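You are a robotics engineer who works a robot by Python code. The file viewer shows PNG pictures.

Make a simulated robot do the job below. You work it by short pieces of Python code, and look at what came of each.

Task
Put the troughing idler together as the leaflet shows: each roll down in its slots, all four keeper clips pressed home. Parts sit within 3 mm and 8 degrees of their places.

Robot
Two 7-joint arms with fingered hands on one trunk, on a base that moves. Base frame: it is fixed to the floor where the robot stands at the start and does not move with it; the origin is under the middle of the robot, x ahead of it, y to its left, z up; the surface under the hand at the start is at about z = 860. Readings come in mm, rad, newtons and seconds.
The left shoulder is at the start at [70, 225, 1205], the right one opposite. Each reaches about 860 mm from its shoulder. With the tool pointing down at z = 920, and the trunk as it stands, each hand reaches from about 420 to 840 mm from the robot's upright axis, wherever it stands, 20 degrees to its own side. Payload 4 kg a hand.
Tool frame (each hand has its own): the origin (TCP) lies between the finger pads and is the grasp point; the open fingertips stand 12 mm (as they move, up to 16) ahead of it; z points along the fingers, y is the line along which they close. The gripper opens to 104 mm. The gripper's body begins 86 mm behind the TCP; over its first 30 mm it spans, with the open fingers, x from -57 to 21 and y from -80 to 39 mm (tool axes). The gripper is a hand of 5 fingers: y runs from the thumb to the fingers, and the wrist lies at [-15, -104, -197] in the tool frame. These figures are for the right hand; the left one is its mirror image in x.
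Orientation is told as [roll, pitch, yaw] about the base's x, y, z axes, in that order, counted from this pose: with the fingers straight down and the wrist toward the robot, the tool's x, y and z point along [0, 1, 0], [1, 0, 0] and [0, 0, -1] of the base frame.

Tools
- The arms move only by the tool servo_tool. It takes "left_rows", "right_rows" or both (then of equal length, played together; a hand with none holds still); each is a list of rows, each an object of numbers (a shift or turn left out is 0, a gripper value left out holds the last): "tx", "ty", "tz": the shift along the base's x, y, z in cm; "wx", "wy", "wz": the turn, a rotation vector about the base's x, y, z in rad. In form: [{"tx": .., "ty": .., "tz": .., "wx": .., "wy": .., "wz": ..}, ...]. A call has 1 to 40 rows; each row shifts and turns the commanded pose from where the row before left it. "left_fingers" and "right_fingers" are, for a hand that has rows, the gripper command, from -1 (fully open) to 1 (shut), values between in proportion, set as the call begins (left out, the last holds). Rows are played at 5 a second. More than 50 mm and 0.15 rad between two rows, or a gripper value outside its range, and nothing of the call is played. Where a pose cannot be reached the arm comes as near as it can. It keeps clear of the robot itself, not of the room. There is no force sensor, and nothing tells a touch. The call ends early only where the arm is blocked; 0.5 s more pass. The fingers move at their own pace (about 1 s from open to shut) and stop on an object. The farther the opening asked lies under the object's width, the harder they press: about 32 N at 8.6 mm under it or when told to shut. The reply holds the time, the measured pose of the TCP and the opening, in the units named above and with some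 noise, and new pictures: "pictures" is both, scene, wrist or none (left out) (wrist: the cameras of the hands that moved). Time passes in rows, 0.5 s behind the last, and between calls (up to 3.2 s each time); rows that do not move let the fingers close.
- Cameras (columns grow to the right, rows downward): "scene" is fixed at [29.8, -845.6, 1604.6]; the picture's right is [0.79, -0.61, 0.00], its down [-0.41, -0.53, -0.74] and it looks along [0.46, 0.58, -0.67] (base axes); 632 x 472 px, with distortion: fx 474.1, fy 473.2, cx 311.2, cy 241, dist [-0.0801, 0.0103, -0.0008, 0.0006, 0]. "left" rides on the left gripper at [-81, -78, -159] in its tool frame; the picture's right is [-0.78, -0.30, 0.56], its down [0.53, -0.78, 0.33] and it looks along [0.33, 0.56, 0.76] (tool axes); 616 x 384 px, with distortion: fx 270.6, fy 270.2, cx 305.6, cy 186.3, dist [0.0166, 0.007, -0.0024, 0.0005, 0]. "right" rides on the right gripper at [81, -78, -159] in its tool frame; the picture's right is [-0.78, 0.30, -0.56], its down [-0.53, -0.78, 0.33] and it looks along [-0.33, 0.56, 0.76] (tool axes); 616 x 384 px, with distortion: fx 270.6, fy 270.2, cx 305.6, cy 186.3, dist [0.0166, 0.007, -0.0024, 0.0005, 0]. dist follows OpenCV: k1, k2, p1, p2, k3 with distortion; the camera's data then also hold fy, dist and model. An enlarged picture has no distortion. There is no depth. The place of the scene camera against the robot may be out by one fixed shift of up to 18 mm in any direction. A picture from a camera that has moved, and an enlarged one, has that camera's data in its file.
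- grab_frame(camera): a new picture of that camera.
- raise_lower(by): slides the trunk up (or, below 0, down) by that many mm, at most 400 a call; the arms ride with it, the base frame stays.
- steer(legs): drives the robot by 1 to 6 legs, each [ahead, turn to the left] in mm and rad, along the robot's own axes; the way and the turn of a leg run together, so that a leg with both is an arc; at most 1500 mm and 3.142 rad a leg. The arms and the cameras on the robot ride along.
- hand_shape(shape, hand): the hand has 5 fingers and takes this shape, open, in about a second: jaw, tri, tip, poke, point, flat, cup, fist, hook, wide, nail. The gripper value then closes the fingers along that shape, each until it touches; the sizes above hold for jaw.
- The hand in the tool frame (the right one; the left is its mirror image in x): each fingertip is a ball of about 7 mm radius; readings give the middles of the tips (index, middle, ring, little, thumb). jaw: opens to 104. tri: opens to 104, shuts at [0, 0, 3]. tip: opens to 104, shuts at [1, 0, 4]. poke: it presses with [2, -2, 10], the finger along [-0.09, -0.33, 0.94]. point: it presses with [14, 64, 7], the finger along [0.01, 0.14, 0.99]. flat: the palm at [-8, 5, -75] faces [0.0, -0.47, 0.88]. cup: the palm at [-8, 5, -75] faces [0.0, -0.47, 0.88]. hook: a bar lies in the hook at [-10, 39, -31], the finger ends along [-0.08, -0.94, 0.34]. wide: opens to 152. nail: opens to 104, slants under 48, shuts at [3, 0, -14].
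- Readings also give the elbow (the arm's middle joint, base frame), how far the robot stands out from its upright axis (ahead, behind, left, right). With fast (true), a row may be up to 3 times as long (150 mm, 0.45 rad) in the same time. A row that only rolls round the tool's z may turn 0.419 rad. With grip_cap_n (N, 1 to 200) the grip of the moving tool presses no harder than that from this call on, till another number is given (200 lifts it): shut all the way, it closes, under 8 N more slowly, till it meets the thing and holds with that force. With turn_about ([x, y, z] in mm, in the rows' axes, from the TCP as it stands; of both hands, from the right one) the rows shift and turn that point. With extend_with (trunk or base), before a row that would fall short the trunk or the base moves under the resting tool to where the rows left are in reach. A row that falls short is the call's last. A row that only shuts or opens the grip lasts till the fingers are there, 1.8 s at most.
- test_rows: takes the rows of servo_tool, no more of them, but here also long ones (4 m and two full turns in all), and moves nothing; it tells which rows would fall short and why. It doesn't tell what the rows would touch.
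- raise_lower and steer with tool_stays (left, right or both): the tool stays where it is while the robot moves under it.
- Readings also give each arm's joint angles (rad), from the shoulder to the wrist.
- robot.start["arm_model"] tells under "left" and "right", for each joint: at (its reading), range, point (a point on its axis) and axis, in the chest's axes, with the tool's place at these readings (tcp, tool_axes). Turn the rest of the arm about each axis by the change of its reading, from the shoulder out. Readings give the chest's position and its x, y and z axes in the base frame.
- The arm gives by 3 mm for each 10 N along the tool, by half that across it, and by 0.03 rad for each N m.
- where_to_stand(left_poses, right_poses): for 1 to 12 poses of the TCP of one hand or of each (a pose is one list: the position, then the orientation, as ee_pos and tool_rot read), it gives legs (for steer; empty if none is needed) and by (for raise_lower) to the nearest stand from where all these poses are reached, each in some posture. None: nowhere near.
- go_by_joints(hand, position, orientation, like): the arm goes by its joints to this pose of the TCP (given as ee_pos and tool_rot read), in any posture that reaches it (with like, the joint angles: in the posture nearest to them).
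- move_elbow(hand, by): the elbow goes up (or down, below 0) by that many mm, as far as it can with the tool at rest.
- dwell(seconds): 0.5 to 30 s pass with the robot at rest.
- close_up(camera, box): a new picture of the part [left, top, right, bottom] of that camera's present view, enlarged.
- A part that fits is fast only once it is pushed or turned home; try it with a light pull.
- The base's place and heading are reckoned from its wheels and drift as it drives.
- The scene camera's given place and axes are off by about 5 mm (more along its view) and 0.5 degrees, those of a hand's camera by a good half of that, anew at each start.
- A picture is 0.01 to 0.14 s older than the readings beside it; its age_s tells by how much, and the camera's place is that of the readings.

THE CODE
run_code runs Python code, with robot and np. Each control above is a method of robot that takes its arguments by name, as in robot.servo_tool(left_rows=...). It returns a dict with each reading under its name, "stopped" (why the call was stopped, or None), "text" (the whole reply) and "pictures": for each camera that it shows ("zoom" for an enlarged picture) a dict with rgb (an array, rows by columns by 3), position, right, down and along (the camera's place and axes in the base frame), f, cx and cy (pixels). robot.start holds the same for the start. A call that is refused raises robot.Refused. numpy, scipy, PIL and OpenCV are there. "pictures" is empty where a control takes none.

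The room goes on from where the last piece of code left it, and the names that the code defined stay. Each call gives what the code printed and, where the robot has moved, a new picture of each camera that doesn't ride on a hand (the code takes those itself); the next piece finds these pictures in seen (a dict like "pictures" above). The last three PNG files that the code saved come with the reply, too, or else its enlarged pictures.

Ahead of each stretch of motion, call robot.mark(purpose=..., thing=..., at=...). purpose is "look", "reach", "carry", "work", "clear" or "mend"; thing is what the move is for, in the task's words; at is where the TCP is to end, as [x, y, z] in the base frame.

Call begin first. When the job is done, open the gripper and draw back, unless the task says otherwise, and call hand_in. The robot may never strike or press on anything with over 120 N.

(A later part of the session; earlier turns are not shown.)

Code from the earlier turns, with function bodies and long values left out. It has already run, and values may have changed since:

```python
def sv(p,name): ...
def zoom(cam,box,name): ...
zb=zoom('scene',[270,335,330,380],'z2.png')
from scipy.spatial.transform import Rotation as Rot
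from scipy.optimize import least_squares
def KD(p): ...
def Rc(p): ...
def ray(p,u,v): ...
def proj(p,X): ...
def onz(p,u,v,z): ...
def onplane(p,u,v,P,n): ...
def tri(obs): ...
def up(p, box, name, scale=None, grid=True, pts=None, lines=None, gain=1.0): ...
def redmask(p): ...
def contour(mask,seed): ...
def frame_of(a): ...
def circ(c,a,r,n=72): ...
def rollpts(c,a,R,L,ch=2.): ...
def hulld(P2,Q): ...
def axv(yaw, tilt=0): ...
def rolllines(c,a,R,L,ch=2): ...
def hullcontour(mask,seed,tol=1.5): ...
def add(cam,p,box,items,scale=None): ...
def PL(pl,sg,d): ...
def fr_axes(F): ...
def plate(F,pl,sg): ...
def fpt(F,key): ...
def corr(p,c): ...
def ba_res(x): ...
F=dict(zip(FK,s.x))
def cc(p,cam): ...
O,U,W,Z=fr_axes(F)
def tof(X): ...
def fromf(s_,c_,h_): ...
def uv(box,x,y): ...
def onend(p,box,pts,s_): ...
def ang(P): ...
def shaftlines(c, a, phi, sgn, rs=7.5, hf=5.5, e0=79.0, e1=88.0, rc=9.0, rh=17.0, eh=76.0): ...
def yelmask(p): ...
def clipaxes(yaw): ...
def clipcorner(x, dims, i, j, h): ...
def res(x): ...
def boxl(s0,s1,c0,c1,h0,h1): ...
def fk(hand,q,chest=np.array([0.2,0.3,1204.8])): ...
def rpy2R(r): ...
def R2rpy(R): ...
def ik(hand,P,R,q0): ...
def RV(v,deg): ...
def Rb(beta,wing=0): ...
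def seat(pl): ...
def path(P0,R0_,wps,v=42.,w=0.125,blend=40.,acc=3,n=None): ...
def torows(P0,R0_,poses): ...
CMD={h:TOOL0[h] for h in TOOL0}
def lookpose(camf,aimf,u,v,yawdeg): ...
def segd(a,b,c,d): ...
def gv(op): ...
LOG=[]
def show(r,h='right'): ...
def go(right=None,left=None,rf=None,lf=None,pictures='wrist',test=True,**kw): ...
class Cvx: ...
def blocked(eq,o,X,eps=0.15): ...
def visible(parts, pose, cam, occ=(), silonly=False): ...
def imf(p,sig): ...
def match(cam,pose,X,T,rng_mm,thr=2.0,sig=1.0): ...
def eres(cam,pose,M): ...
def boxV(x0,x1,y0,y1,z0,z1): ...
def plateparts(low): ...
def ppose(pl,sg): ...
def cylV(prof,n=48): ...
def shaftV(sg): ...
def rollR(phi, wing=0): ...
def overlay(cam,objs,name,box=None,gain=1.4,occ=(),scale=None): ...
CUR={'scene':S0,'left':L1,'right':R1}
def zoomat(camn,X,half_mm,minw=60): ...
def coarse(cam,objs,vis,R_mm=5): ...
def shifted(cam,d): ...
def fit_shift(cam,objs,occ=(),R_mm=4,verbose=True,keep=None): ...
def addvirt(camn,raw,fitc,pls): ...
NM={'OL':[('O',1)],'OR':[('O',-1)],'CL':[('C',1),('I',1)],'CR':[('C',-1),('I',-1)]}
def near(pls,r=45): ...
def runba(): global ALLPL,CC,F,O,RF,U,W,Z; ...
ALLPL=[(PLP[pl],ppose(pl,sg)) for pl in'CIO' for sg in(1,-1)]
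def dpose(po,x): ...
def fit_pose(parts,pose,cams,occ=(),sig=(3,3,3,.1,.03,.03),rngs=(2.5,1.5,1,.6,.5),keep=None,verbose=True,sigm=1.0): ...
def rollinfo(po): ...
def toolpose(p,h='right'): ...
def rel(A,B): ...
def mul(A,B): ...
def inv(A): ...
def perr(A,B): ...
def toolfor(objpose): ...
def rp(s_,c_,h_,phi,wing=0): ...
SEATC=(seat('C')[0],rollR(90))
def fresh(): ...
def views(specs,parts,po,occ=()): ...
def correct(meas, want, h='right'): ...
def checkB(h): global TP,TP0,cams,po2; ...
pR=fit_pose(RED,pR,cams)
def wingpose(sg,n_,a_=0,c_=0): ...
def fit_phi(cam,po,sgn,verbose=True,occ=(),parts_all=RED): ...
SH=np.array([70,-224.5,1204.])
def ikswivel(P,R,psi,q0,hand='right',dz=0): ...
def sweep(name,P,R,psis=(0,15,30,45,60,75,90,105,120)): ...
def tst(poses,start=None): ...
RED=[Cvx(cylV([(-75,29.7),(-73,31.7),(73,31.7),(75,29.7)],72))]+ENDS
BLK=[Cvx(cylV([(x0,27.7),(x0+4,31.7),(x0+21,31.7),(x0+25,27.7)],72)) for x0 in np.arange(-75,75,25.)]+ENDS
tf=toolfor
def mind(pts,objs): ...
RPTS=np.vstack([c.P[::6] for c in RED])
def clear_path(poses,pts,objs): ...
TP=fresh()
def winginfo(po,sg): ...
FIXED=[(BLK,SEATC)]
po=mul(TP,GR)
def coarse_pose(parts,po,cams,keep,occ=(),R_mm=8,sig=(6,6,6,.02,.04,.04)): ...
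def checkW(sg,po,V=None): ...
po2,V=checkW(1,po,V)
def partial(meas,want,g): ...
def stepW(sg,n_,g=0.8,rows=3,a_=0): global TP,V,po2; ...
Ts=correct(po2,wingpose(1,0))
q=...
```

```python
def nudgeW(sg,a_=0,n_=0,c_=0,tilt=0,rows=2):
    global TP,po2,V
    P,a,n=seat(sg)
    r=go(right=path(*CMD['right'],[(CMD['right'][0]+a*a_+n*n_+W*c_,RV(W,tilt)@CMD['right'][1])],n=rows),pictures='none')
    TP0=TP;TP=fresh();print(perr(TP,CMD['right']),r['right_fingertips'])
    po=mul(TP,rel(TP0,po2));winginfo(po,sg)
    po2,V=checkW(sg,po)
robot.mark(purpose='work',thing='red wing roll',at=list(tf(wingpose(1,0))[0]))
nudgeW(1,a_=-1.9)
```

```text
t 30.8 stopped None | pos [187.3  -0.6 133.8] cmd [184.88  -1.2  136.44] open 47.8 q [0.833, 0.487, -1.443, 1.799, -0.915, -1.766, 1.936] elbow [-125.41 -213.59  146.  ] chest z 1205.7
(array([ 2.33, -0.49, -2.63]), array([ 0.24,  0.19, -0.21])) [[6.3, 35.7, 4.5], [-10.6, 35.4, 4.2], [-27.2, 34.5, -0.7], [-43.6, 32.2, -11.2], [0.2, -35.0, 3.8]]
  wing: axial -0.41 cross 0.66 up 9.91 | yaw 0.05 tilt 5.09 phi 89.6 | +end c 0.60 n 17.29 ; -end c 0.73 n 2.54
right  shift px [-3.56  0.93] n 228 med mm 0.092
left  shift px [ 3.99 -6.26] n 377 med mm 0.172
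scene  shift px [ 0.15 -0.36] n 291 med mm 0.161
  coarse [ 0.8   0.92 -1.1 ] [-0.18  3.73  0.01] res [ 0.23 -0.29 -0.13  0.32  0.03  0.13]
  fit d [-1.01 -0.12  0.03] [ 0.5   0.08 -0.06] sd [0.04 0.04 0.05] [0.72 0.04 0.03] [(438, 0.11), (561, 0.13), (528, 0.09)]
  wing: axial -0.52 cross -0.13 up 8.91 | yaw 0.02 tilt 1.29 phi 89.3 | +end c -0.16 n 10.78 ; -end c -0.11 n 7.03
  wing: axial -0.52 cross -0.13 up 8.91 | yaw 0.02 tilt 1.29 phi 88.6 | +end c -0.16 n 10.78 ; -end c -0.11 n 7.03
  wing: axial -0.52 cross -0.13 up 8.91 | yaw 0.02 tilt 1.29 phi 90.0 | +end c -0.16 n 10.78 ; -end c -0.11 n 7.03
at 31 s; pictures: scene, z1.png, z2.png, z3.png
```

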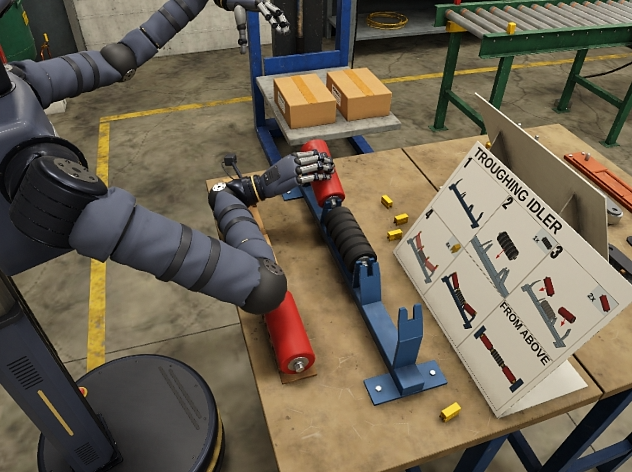

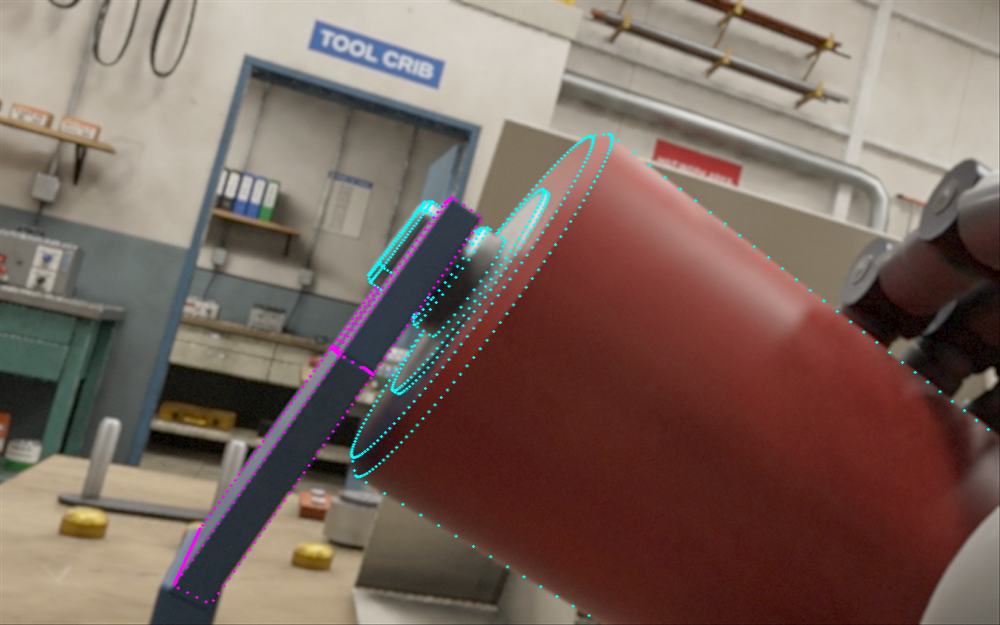

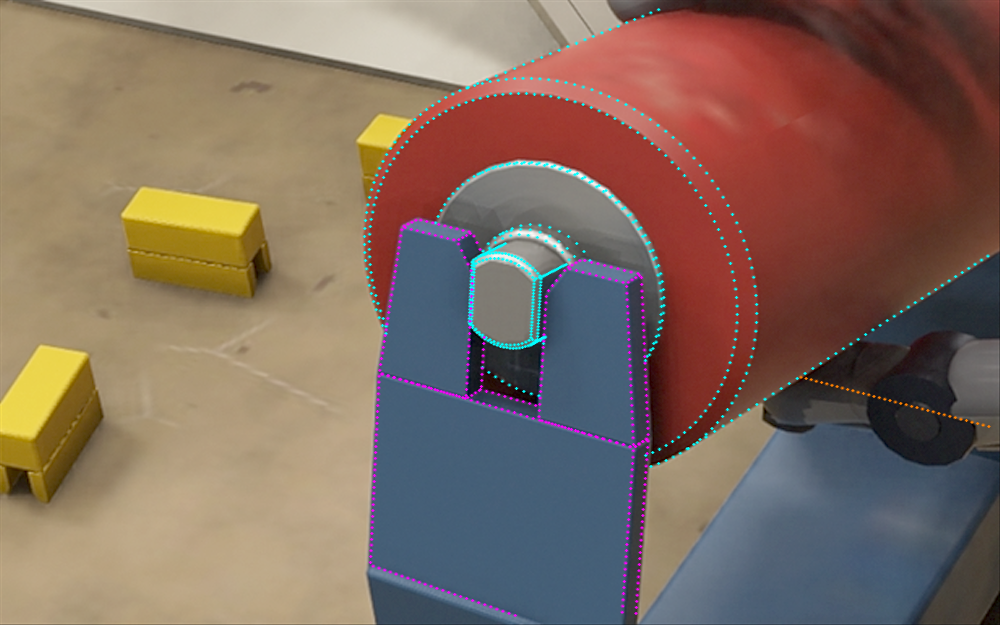

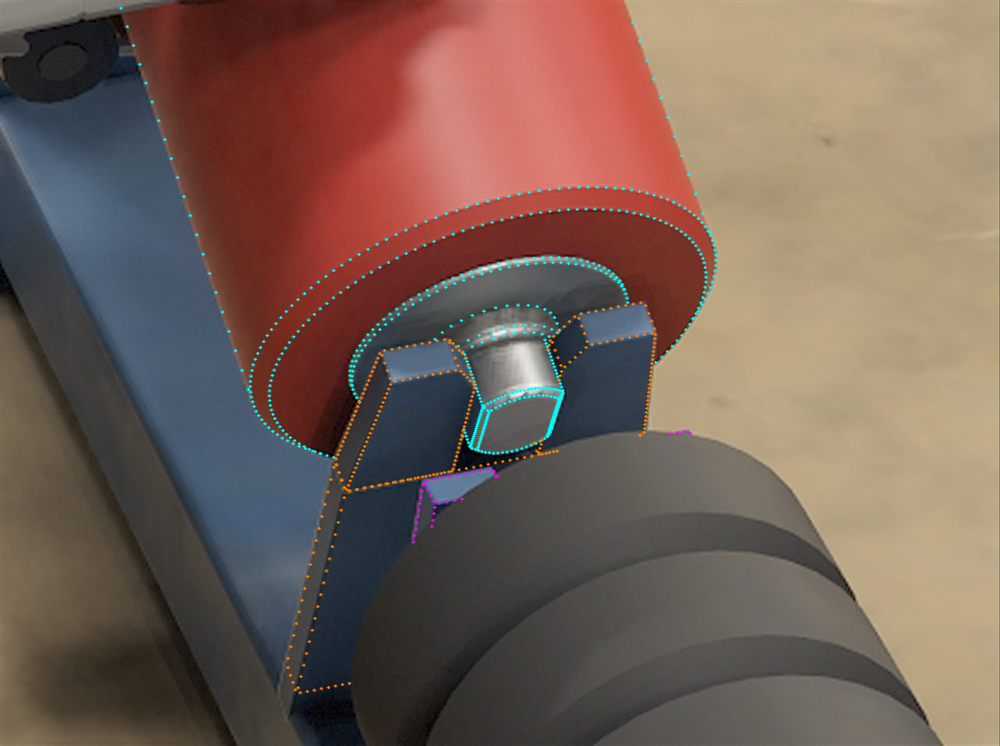

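```python
nudgeW(1,a_=0.2,n_=-11.0,tilt=-0.7,rows=3)
```

```text
t 31.7 stopped None | pos [191.51  -3.58 128.2 ] cmd [188.83  -1.2  126.17] open 47.7 q [0.826, 0.471, -1.449, 1.772, -0.925, -1.761, 1.939] elbow [-124.35 -214.74  145.8 ] chest z 1204.5
(array([ 3.11, -1.  , -0.62]), array([-0.06,  0.25, -0.26])) [[6.3, 35.7, 4.5], [-10.6, 35.4, 4.2], [-27.2, 36.2, -0.3], [-43.1, 33.4, -12.4], [-2.1, -35.2, 3.1]]
  wing: axial 1.08 cross -0.63 up -0.39 | yaw 0.08 tilt 0.65 phi 89.6 | +end c -0.75 n 0.56 ; -end c -0.52 n -1.34
right  shift px [-9.99  3.84] n 200 med mm 0.103
left  shift px [ 2.93 -9.43] n 377 med mm 0.11
scene  shift px [ 0.43 -0.14] n 305 med mm 0.144
  coarse [-1.15 -0.81  2.36] [-0.1  2.2  0.2] res [ 0.13 -0.17 -0.08  0.2   0.01  0.09]
  fit d [-0.49  0.24  0.09] [ 0.53 -0.1  -0.28] sd [0.04 0.03 0.05] [0.84 0.04 0.03] [(438, 0.13), (513, 0.09), (515, 0.08)]
  wing: axial -0.58 cross -0.04 up 2.05 | yaw 0.00 tilt -1.45 phi 89.1 | +end c -0.05 n -0.05 ; -end c -0.04 n 4.15
  wing: axial -0.58 cross -0.04 up 2.05 | yaw 0.00 tilt -1.45 phi 89.0 | +end c -0.05 n -0.05 ; -end c -0.04 n 4.15
  wing: axial -0.58 cross -0.04 up 2.05 | yaw 0.00 tilt -1.45 phi 89.2 | +end c -0.05 n -0.05 ; -end c -0.04 n 4.15
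at 32 s; pictures: scene, z1.png, z2.png, z3.png
```

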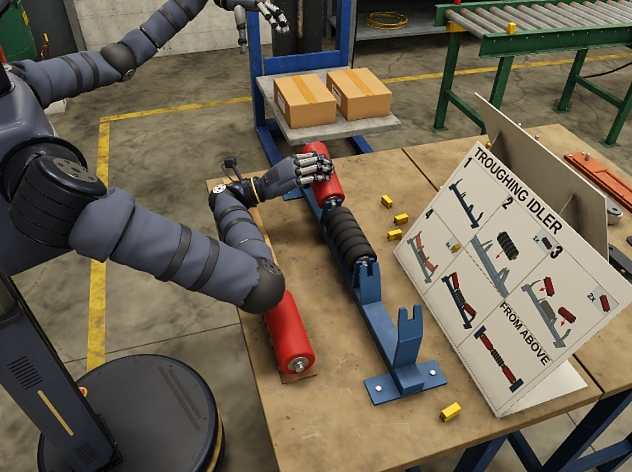

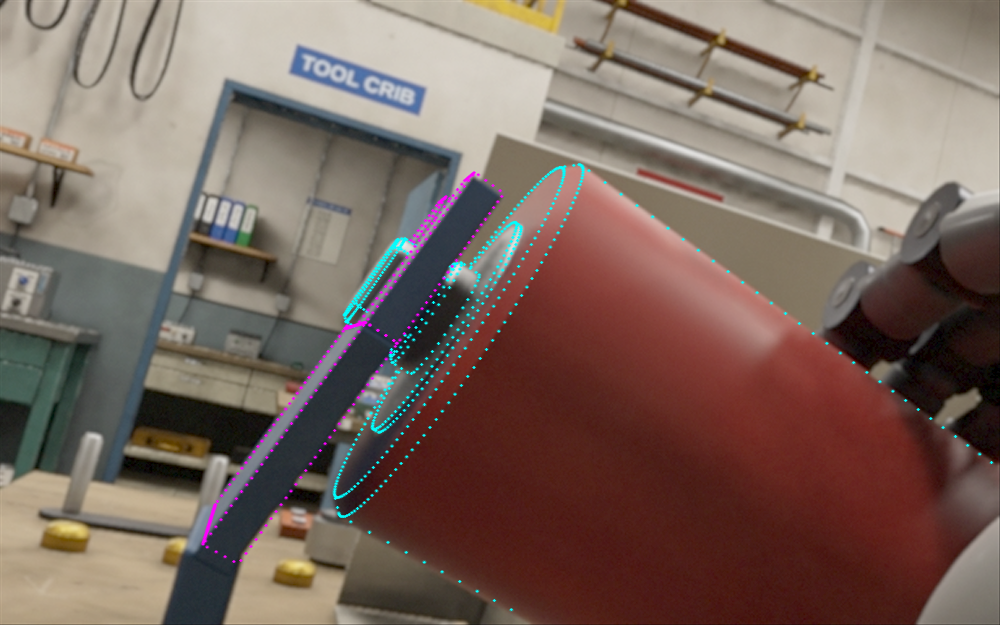

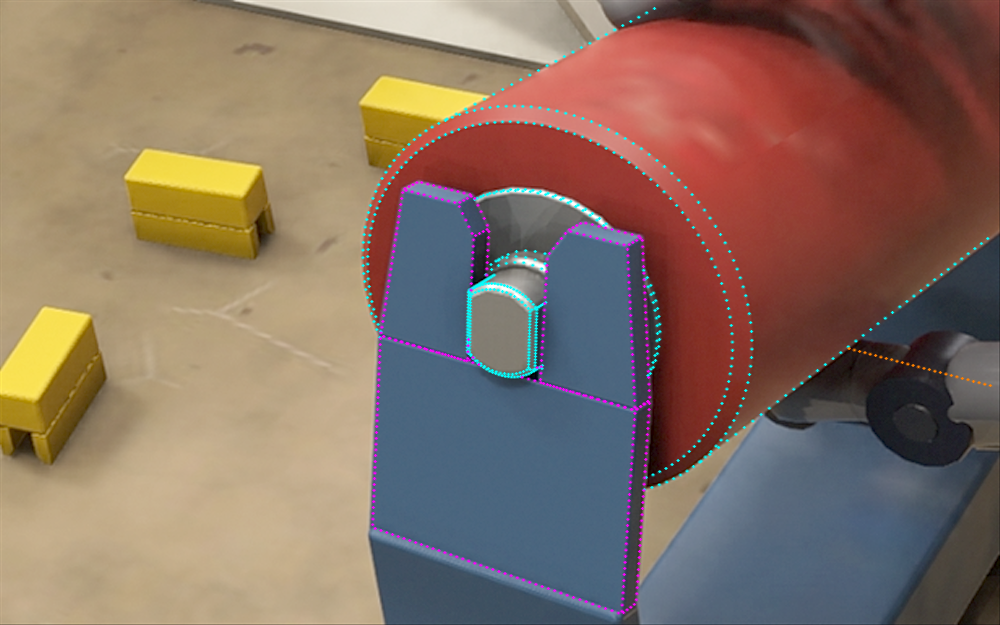

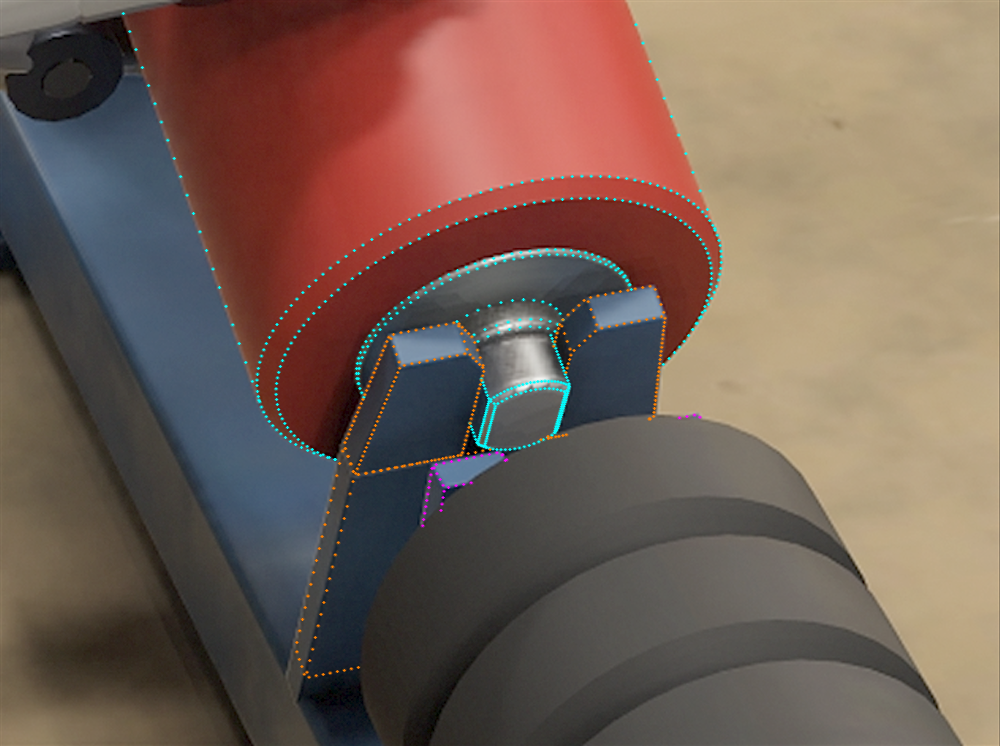

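```python
nudgeW(1,a_=0.6,n_=-2.8,tilt=1.8,rows=2)
```

```text
t 32.2 stopped None | pos [190.7   -2.63 127.  ] cmd [190.35  -1.2  123.75] open 48.1 q [0.819, 0.464, -1.442, 1.763, -0.929, -1.761, 1.963] elbow [-119.99 -215.64  144.1 ] chest z 1204.5
(array([ 1.91, -0.51,  2.83]), array([ 0.02, -0.06, -0.24])) [[6.3, 35.7, 4.5], [-10.6, 37.0, 4.1], [-27.0, 37.4, -0.3], [-43.1, 33.4, -12.4], [-2.1, -35.2, 3.1]]
  wing: axial 0.04 cross 0.45 up 2.69 | yaw 0.00 tilt 0.04 phi 89.1 | +end c 0.45 n 2.75 ; -end c 0.45 n 2.63
right  shift px [-8.91 -1.92] n 208 med mm 0.108
left  shift px [ 2.92 -9.6 ] n 381 med mm 0.126
scene  shift px [-0.55 -0.04] n 287 med mm 0.134
  coarse [-0.46  0.4  -2.01] [0.1  0.09 0.25] res [-0.18  0.13  0.08 -0.22 -0.   -0.02]
  fit d [-0.16  0.01 -0.08] [ 1.22  0.38 -0.19] sd [0.05 0.03 0.05] [0.99 0.04 0.03] [(409, 0.19), (492, 0.08), (484, 0.09)]
  wing: axial -0.58 cross 0.01 up 0.61 | yaw 0.08 tilt -0.43 phi 87.7 | +end c -0.10 n -0.01 ; -end c 0.12 n 1.23
  wing: axial -0.58 cross 0.01 up 0.61 | yaw 0.08 tilt -0.43 phi 88.7 | +end c -0.10 n -0.01 ; -end c 0.12 n 1.23
  wing: axial -0.58 cross 0.01 up 0.61 | yaw 0.08 tilt -0.43 phi 88.4 | +end c -0.10 n -0.01 ; -end c 0.12 n 1.23
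at 32 s; pictures: scene, z1.png, z2.png, z3.png
```

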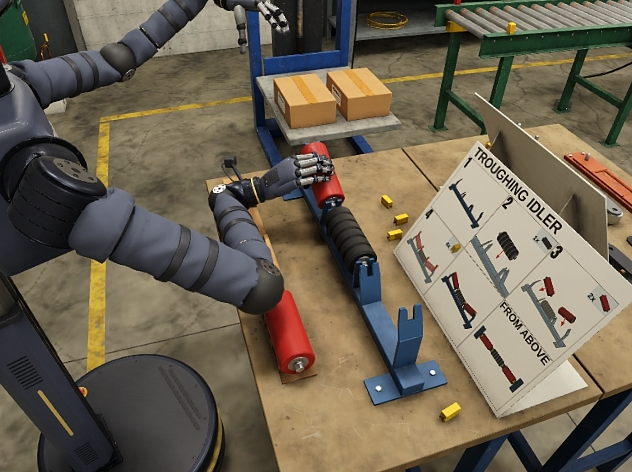

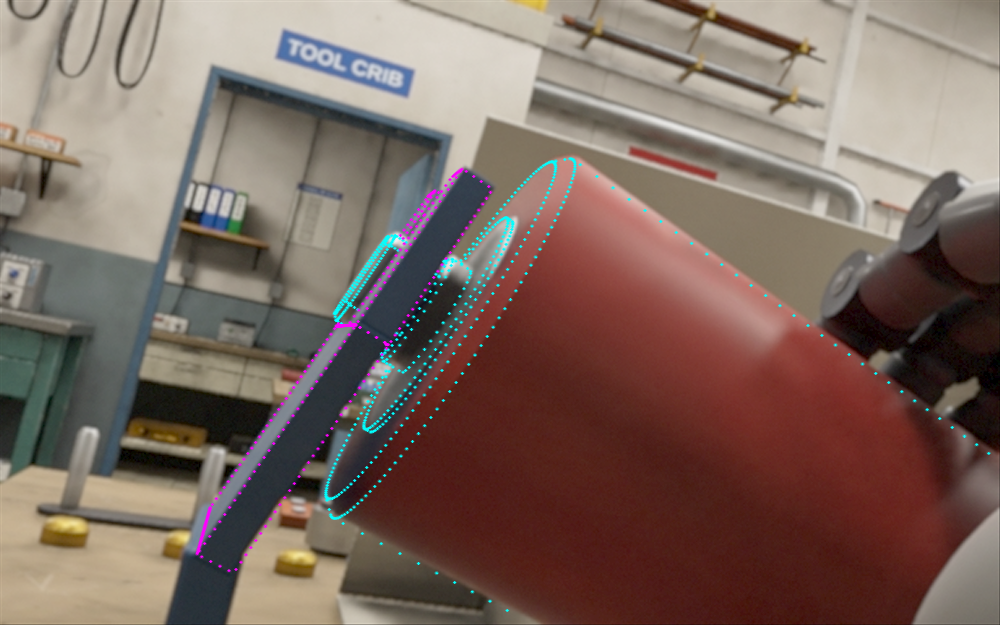

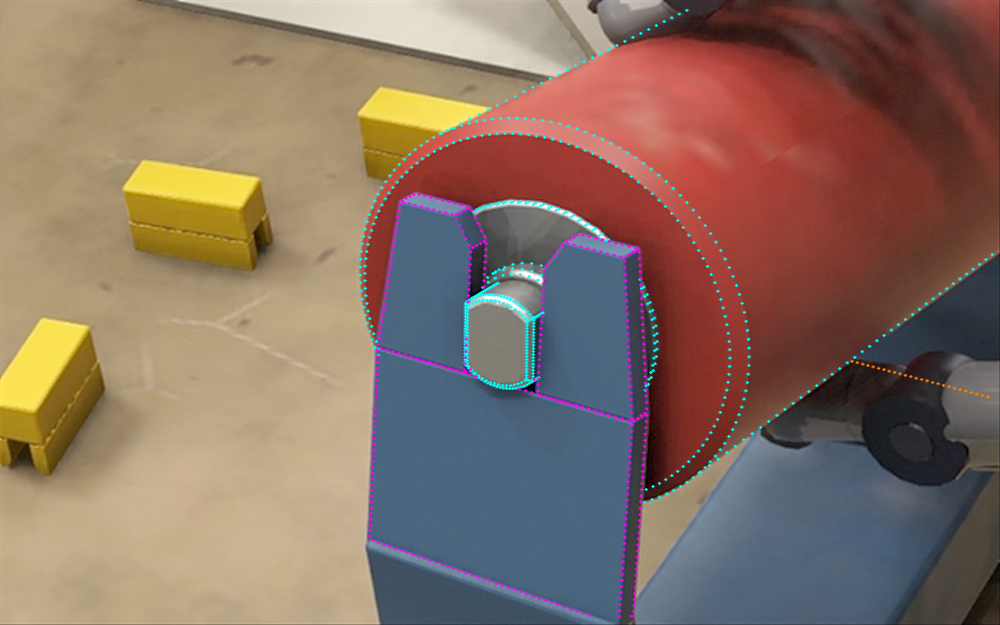

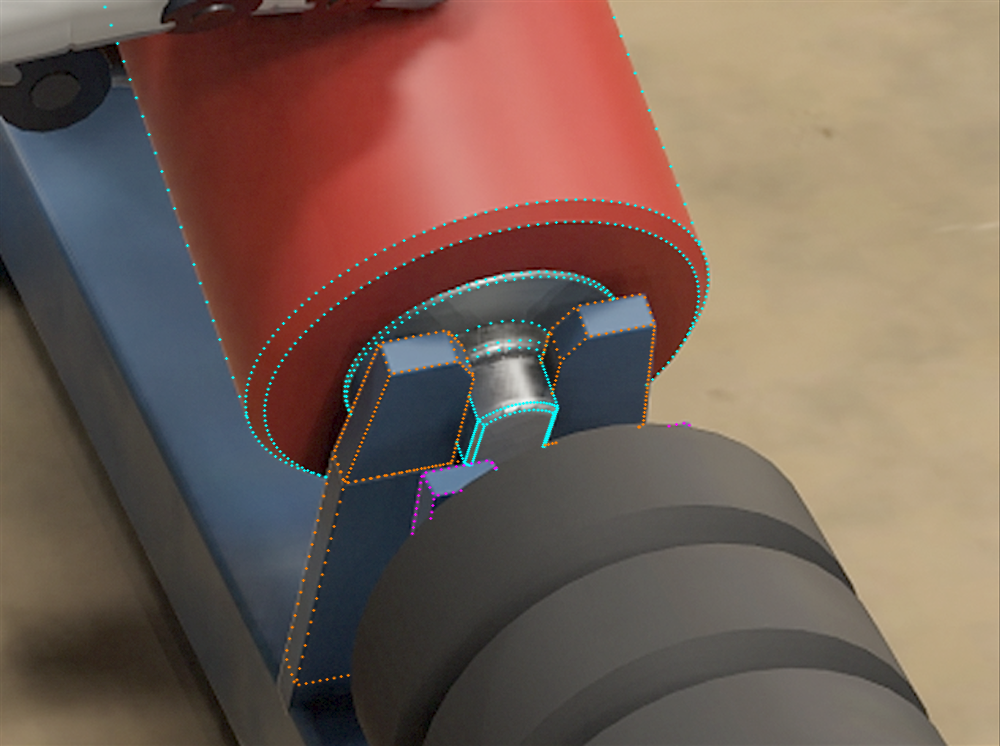

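```python
pR=(fromf(-150,-176,39.3),rollR(38))
RR_=Rb(-18);PR=pR[0]+3.5*U-RR_[:,2]*1.0;preR=PR-RR_[:,2]*65
P0,R0c=CMD['right'];nL=seat(1)[2]
pth=path(P0,R0c,[(P0-R0c[:,2]*60+nL*4,R0c),(fromf(110,-85,195),Rb(38,.4)),(fromf(-90,-105,180),Rb(-3)),(preR,RR_)],blend=30,v=42)
print(len(pth),tst(pth+[(PR,RR_)]))
q=np.array(LOG[-1]['right_joint angles'])
for p_,r_ in pth[:9]:
    out=[]
    for psi in(55,70):
        q2,m,el,e=ikswivel(p_,r_,psi,q);wr=fk('right',q2)[2][5]
        out.append((round(m,2),round(min(segd(el,wr,pR[0]-75*U,pR[0]+75*U),segd(SH,el,pR[0]-75*U,pR[0]+75*U))-32-50),round(tof(el)[2])))
    print(tof(p_),out)
```

```text
17 right hand would fall short: row 8, 9, 10, 11, 12, 13, 14, 15, 16, 17, 18 (row 8: joint 4 at its end (1 is at the shoulder); short by 8.0 mm and 0.035 rad; another posture of the arm reaches the last pose; with extend_with the robot looks for a place from which the rows are in reach)
[188.47 -13.69 129.41] [(np.float64(0.37), 17, 105), (np.float64(0.19), 28, 150)]
[184.44 -37.91 140.56] [(np.float64(0.3), 20, 106), (np.float64(0.12), 33, 153)]
[173.52 -59.44 154.08] [(np.float64(0.25), 21, 110), (np.float64(0.06), 43, 160)]
[157.74 -66.29 164.44] [(np.float64(0.24), 25, 118), (np.float64(0.07), 53, 172)]
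[141.77 -72.55 174.66] [(np.float64(0.22), 29, 126), (np.float64(0.07), 65, 184)]
[125.79 -78.81 184.89] [(np.float64(0.12), 34, 135), (np.float64(0.07), 78, 197)]
[106.31 -84.51 192.62] [(np.float64(0.05), 41, 145), (np.float64(0.05), 91, 210)]
[ 75.68 -88.43 192.43] [(np.float64(-0.01), 52, 154), (np.float64(-0.01), 105, 221)]
[ 41.74 -91.83 189.88] [(np.float64(-0.03), 68, 163), (np.float64(-0.03), 127, 232)]
at 32 s; pictures: scene
```

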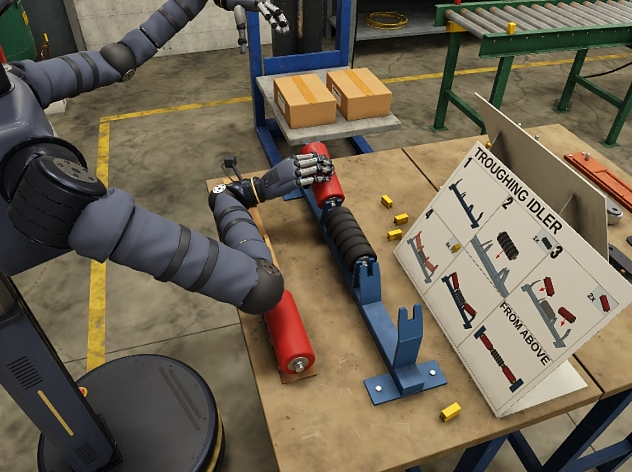

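```python
def handpts(op):
    y=op/2+8
    tips=[[6,y,4],[-11,y,4],[-28,y,0],[-43,y,-16],[0,-y,3]];kn=[[12,y+5,-40],[-8,y+8,-40],[-28,y+5,-42],[-45,y,-48],[2,-y,-35],[5,-y+5,-70]]
    return np.array(tips+kn,float)
def handclear(poses,op,objs): return np.round([mind(handpts(op)@R.T+P,objs)-9 for P,R in poses])
FIXED=[(BLK,SEATC),(RED,wingpose(1,0))]
pth=path(P0,R0c,[(P0-R0c[:,2]*55+nL*4,R0c),(fromf(150,-95,165),Rb(18,.4)),(fromf(-20,-105,150),Rb(-14)),(preR+U*25+Z*10,RR_),(preR,RR_)],blend=30,v=42)
print(len(pth),tst(pth+[(PR,RR_)]));print(handclear(pth,82,FIXED+ALLPL+[(RED,pR)]))
```

```text
20 every row is in reach
[ 9. 19. 34. 35. 35. 36. 36. 36. 36. 38. 39. 42. 37. 37. 37. 43. 48. 48. 40. 38.]
at 32 s; pictures: scene
```

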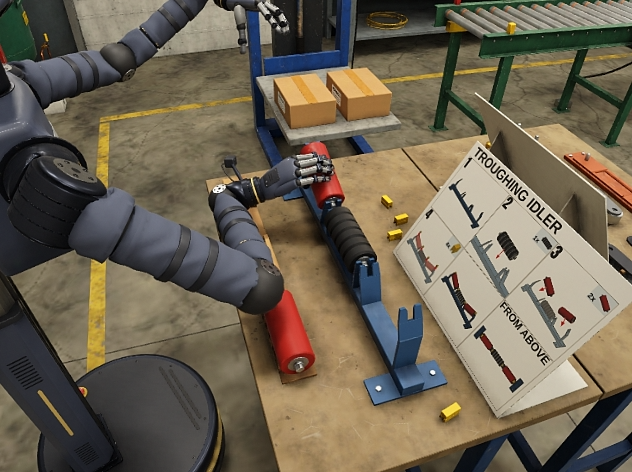

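```python
robot.mark(purpose='clear',thing='red wing roll',at=list(P0-R0c[:,2]*55))
r=go(right=[CMD['right']],rf=gv(82),test=False,pictures='none')
robot.mark(purpose='reach',thing='second red wing roll',at=list(PR))
r=go(right=pth,pictures='none')
TP=fresh();print(perr(TP,CMD['right']))
a1=zoomat('right',pR[0]+50*U,50);a3=zoomat('left',pR[0]+80*U,36,minw=50)
cams=[cc(a1,'right'),cc(zb,'scene')]
pR1=fit_pose(RED,pR,cams,sig=(3,3,3,.01,.003,.003));rollinfo(pR1)
overlay(cams[0],[(RED,pR1)],'z1.png')
V=views([('left',plate(F,'O',1)[0],42,NM['OL']),('scene',plate(F,'I',1)[0]+Z*10,42,NM['CL'])],RED,wingpose(1,0),occ=[(BLK,SEATC)])
pw=fit_pose(RED,wingpose(1,0),[v[0] for v in V],occ=ALLPL+[(BLK,SEATC)],keep=[lambda X,q:X[:,0]>20,lambda X,q:X[:,0]<-20],sig=(.3,3,3,.05,.02,.02));winginfo(pw,1)
overlay(V[1][0],[(RED,pw)]+ALLPL,'z2.png',gain=1.7,occ=[(BLK,SEATC)]);sv(CUR['right'],'z3.png')
```

```text
t 34.3 stopped None | pos [190.23  -2.45 126.  ] cmd [190.35  -1.2  123.75] open 81.2 q [0.813, 0.466, -1.442, 1.758, -0.93, -1.759, 1.969] elbow [-119.99 -215.64  144.1 ] chest z 1205.5
t 38.8 stopped None | pos [-146.98 -154.98  101.4 ] cmd [-146.5  -155.6   102.07] open 81.2 q [0.571, 1.84, -0.799, 2.33, 1.285, -1.084, 1.068] elbow [-389.53 -383.16  414.8 ] chest z 1203.8
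(array([ 0.79, -0.53,  0.83]), array([-0.26, -0.15, -0.01]))
  fit d [ 0.82 -2.44 -1.12] [ 0.1   0.27 -0.01] sd [0.05 0.11 0.08] [0.7  0.06 0.08] [(456, 0.12), (684, 0.11)]
  centre [-149.18 -175.38   36.69] yaw 0.2 tilt -0.17 phi 37.9
left  shift px [ 5.28 -9.49] n 394 med mm 0.147
scene  shift px [-0.38 -0.56] n 300 med mm 0.152
  fit d [-0.42 -0.09  0.55] [2.08 0.32 0.13] sd [0.23 0.04 0.12] [0.93 0.14 0.08] [(474, 0.1), (502, 0.09)]
  wing: axial -0.42 cross 0.09 up 0.55 | yaw 0.13 tilt -0.31 phi 87.9 | +end c -0.10 n 0.10 ; -end c 0.28 n 1.00
at 39 s; pictures: scene, z1.png, z2.png, z3.png
```

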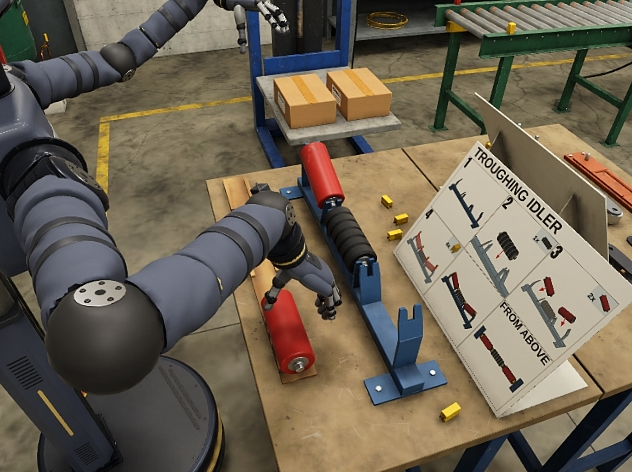

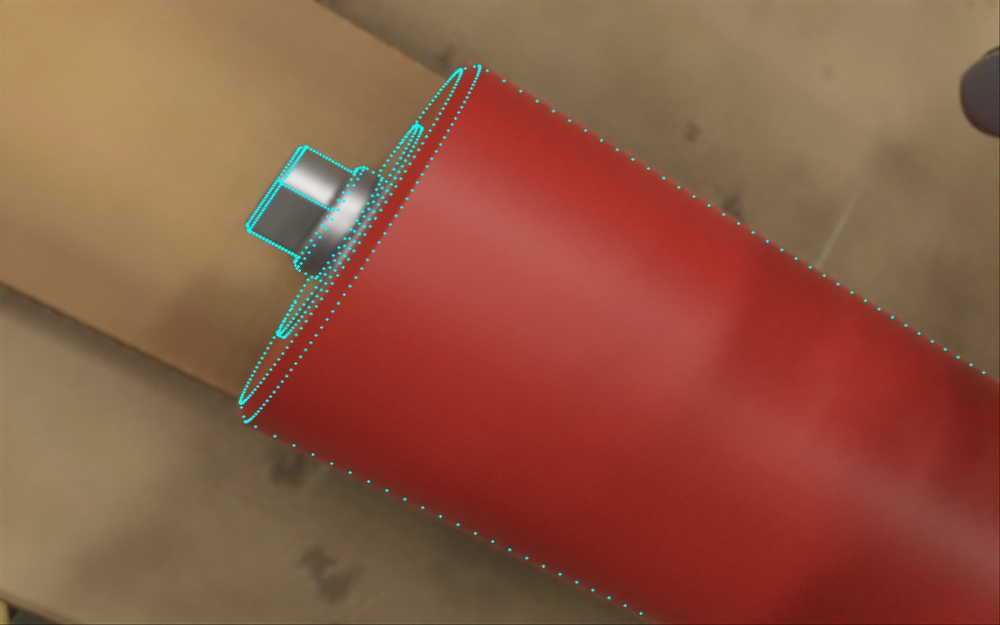

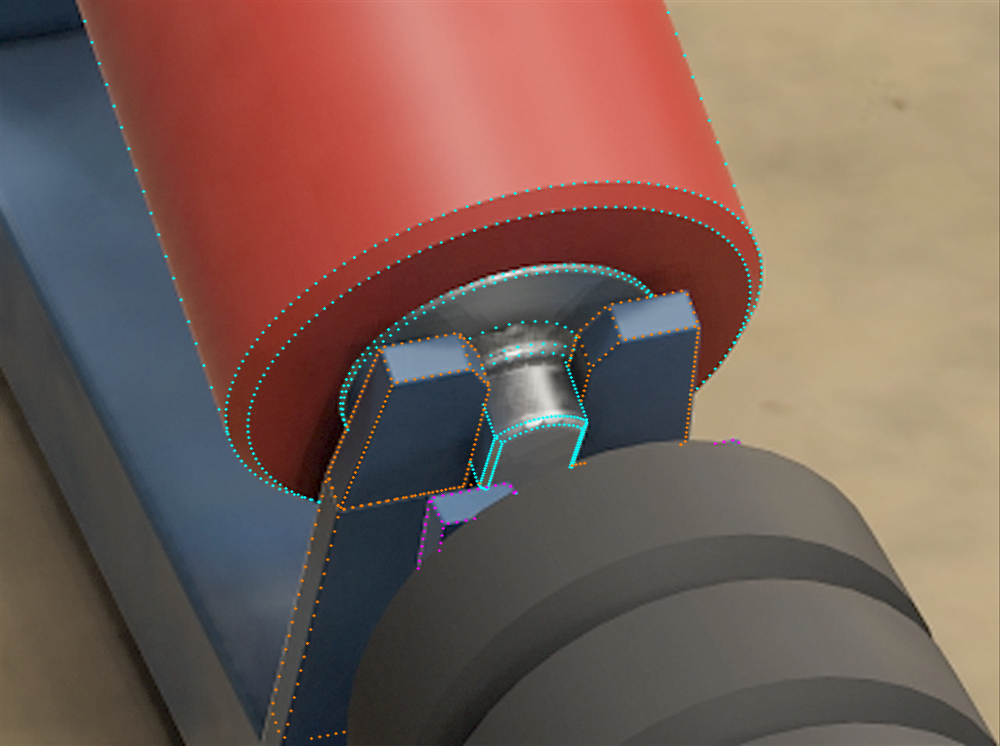

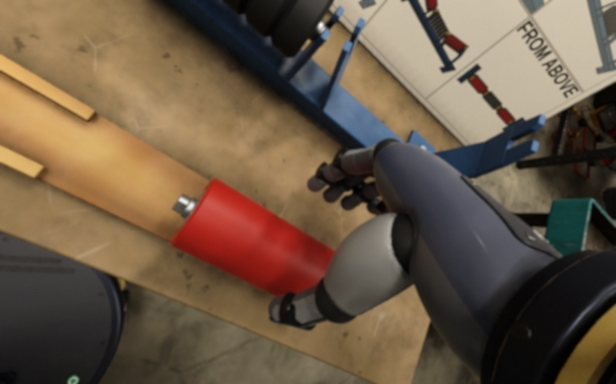

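```python
pR=(fromf(-149.6,-175.8,38.8),rollR(38))
PR=pR[0]+3.5*U-RR_[:,2]*1.0
GR=rel((PR,RR_),pR)
def carryR(): return [tf((pR[0]+Z*55,rollR(42))),tf((fromf(-165,-90,150),rollR(65,-.8))),tf(wingpose(-1,62,0,-25)),tf(wingpose(-1,58)),tf(wingpose(-1,34))]
p3=path(PR,RR_,carryR(),v=36,w=.11,blend=25)
print(tst([(PR,RR_)]+p3+[tf(wingpose(-1,0))]),clear_path(p3,RPTS,ALLPL+FIXED))
r=go(right=path(*CMD['right'],[(PR,RR_)],v=28,acc=2),pictures='none')
r=go(right=[CMD['right']],rf=1.0,test=False,pictures='none');print(r['right_fingertips'])
TP=fresh();print(perr(TP,CMD['right']))
a1=zoomat('right',pR[0]+50*U,50);a3=zoomat('left',pR[0]+80*U,36,minw=50);a4=zoomat('scene',pR[0]-80*U,36,minw=50)
cams=[cc(a1,'right'),cc(a3,'left'),cc(a4,'scene')];kp=[lambda X,q:X[:,0]>20,lambda X,q:X[:,0]>20,lambda X,q:X[:,0]<-50]
po2=fit_pose(RED,coarse_pose(RED,pR,cams,kp),cams,keep=kp);rollinfo(po2)
fit_phi(cams[1],po2,1);fit_phi(cams[2],po2,-1)
for i,c in enumerate(cams): overlay(c,[(RED,po2)],f'z{i+1}.png',gain=1.5)
print(rel(TP,po2))
```

```text
every row is in reach [115. 113. 104.  87.  70.  53.  39.  26.  14.  10.  10.   6.   6.   5.]
t 40.1 stopped None | pos [-146.84 -176.09   40.3 ] cmd [-146.1  -175.49   39.75] open 81.2 q [0.482, 1.792, -0.953, 2.354, 1.025, -0.967, 1.225] elbow [-390.76 -371.14  400.5 ] chest z 1203.8
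t 41.8 stopped None | pos [-146.9  -175.96   40.7 ] cmd [-146.1  -175.49   39.75] open 50.9 q [0.482, 1.792, -0.951, 2.354, 1.028, -0.963, 1.218] elbow [-388.48 -372.75  402.9 ] chest z 1203.8
[[5.8, 36.4, 4.0], [-10.2, 37.2, 3.8], [-26.4, 37.9, 0.5], [-42.8, 41.0, -12.1], [-0.3, -33.2, 3.3]]
(array([ 0.39, -0.23,  1.33]), array([-0.21, -0.08,  0.16]))
  coarse [0.24 0.85 0.03] [ 0.4  -0.48  1.22] res [-0.49  0.77 -0.62 -0.26 -0.01 -0.04]
  fit d [-0.35  0.05 -0.19] [ 1.19  0.32 -0.28] sd [0.07 0.05 0.04] [0.98 0.03 0.05] [(322, 0.21), (690, 0.13), (598, 0.14)]
  centre [-149.71 -176.48   39.4 ] yaw 0.45 tilt 0.85 phi 36.4
  phi fit [-0.31 -0.25] n 208 med 0.097  centre [-149.71 -176.48   39.4 ] yaw 0.45 tilt 0.85 phi 35.0
  phi fit [0.62 1.9 ] n 181 med 0.068  centre [-149.71 -176.48   39.4 ] yaw 0.45 tilt 0.85 phi 38.0
(array([-4.  , -0.22,  1.84]), array([[ 1.  , -0.02, -0.01],
       [-0.01, -0.81,  0.58],
       [-0.01, -0.58, -0.81]]))
at 42 s; pictures: scene, z1.png, z2.png, z3.png
```

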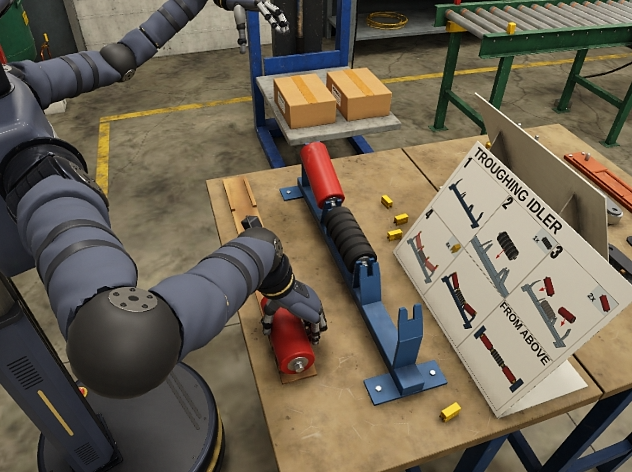

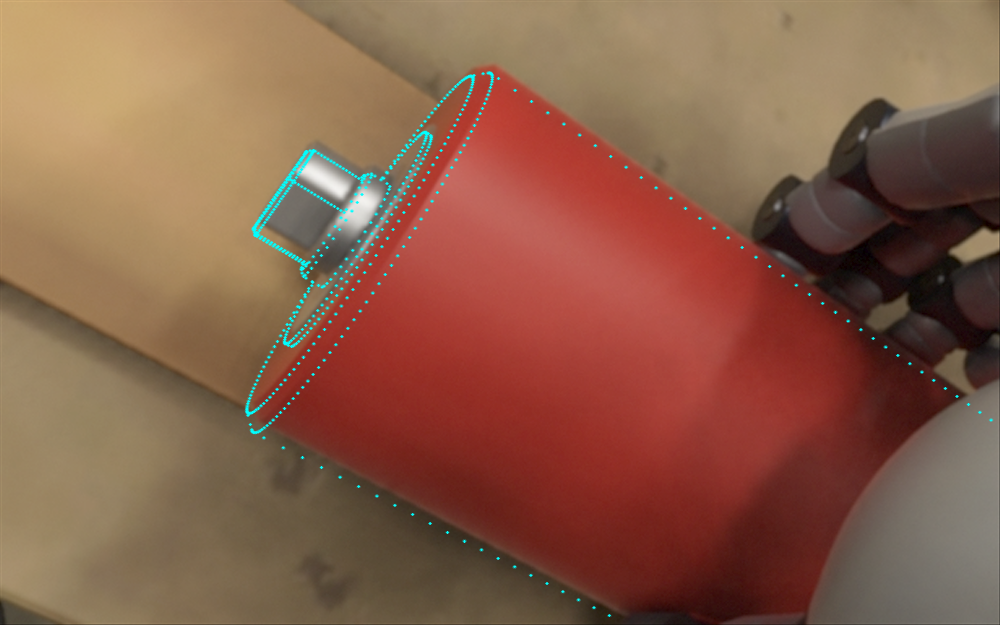

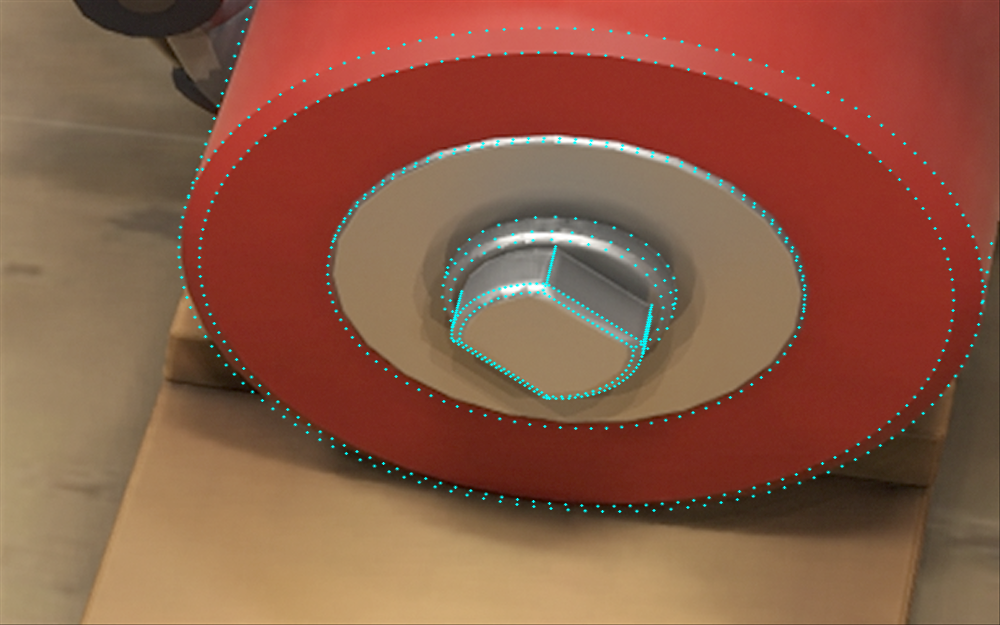

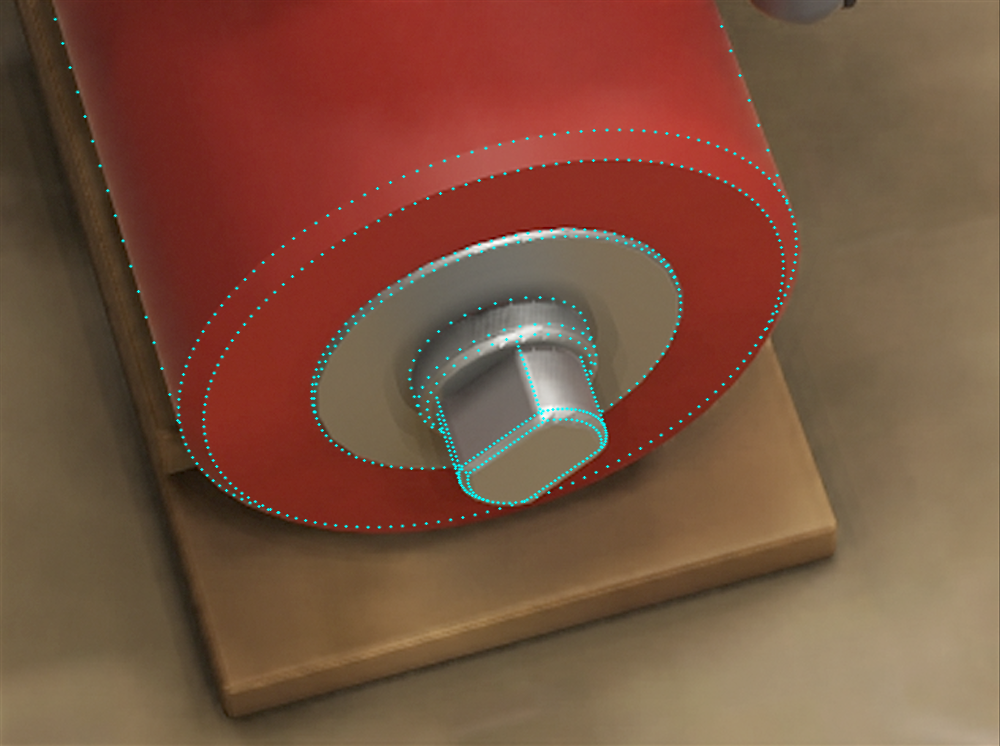

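```python
GR=rel(TP,(po2[0]+W*0.3,rollR(36.5)))
def carryR(): return [tf((pR[0]+Z*55,rollR(41))),tf((fromf(-165,-90,152),rollR(65,-.8))),tf(wingpose(-1,64,0,-25)),tf(wingpose(-1,60)),tf(wingpose(-1,35))]
p3=path(*CMD['right'],carryR(),v=34,w=.11,blend=25)
robot.mark(purpose='carry',thing='second red wing roll',at=list(tf(wingpose(-1,0))[0]))
r=go(right=p3,pictures='none');print(r['right_fingertips'])
TP=fresh();print(perr(TP,CMD['right']))
po=mul(TP,GR);winginfo(po,-1)
po2,V=checkW(-1,po)
```

```text
t 45.9 stopped None | pos [-169.78   -3.75  154.9 ] cmd [-169.1    -1.08  155.11] open 48.2 q [0.524, 1.702, -0.956, 2.32, -0.082, -1.098, 1.499] elbow [-384.74 -358.88  377.2 ] chest z 1206.9
[[5.9, 36.0, 4.1], [-11.2, 35.7, 4.5], [-28.3, 36.5, -0.8], [-42.8, 41.0, -12.1], [0.0, -35.2, 2.5]]
(array([ 2.37, -1.26,  0.96]), array([ 0.32, -0.12,  0.13]))
  wing: axial 1.90 cross -1.25 up 36.72 | yaw 0.23 tilt -0.13 phi 89.7 | +end c -1.58 n 36.54 ; -end c -0.92 n 36.91
right  shift px [ -1.46 -11.6 ] n 448 med mm 0.173
left  shift px [-6.25 -9.5 ] n 212 med mm 0.112
scene  shift px [-0.09 -0.48] n 366 med mm 0.1
  coarse [-1.2  1.  -2.1] [ 0.07  0.25 -0.71] res [-0.3   0.08 -0.06 -0.31  0.02 -0.01]
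  fit d [-0.14 -0.05 -0.24] [-1.07  0.13 -0.13] sd [0.05 0.03 0.04] [0.68 0.04 0.03] [(457, 0.18), (643, 0.12), (674, 0.1)]
  wing: axial 0.55 cross -2.21 up 34.40 | yaw -0.61 tilt -0.52 phi 90.7 | +end c -1.33 n 33.64 ; -end c -3.09 n 35.15
  wing: axial 0.55 cross -2.21 up 34.40 | yaw -0.61 tilt -0.52 phi 90.9 | +end c -1.33 n 33.64 ; -end c -3.09 n 35.15
  wing: axial 0.55 cross -2.21 up 34.40 | yaw -0.61 tilt -0.52 phi 91.4 | +end c -1.33 n 33.64 ; -end c -3.09 n 35.15
at 46 s; pictures: scene, z1.png, z2.png, z3.png
```

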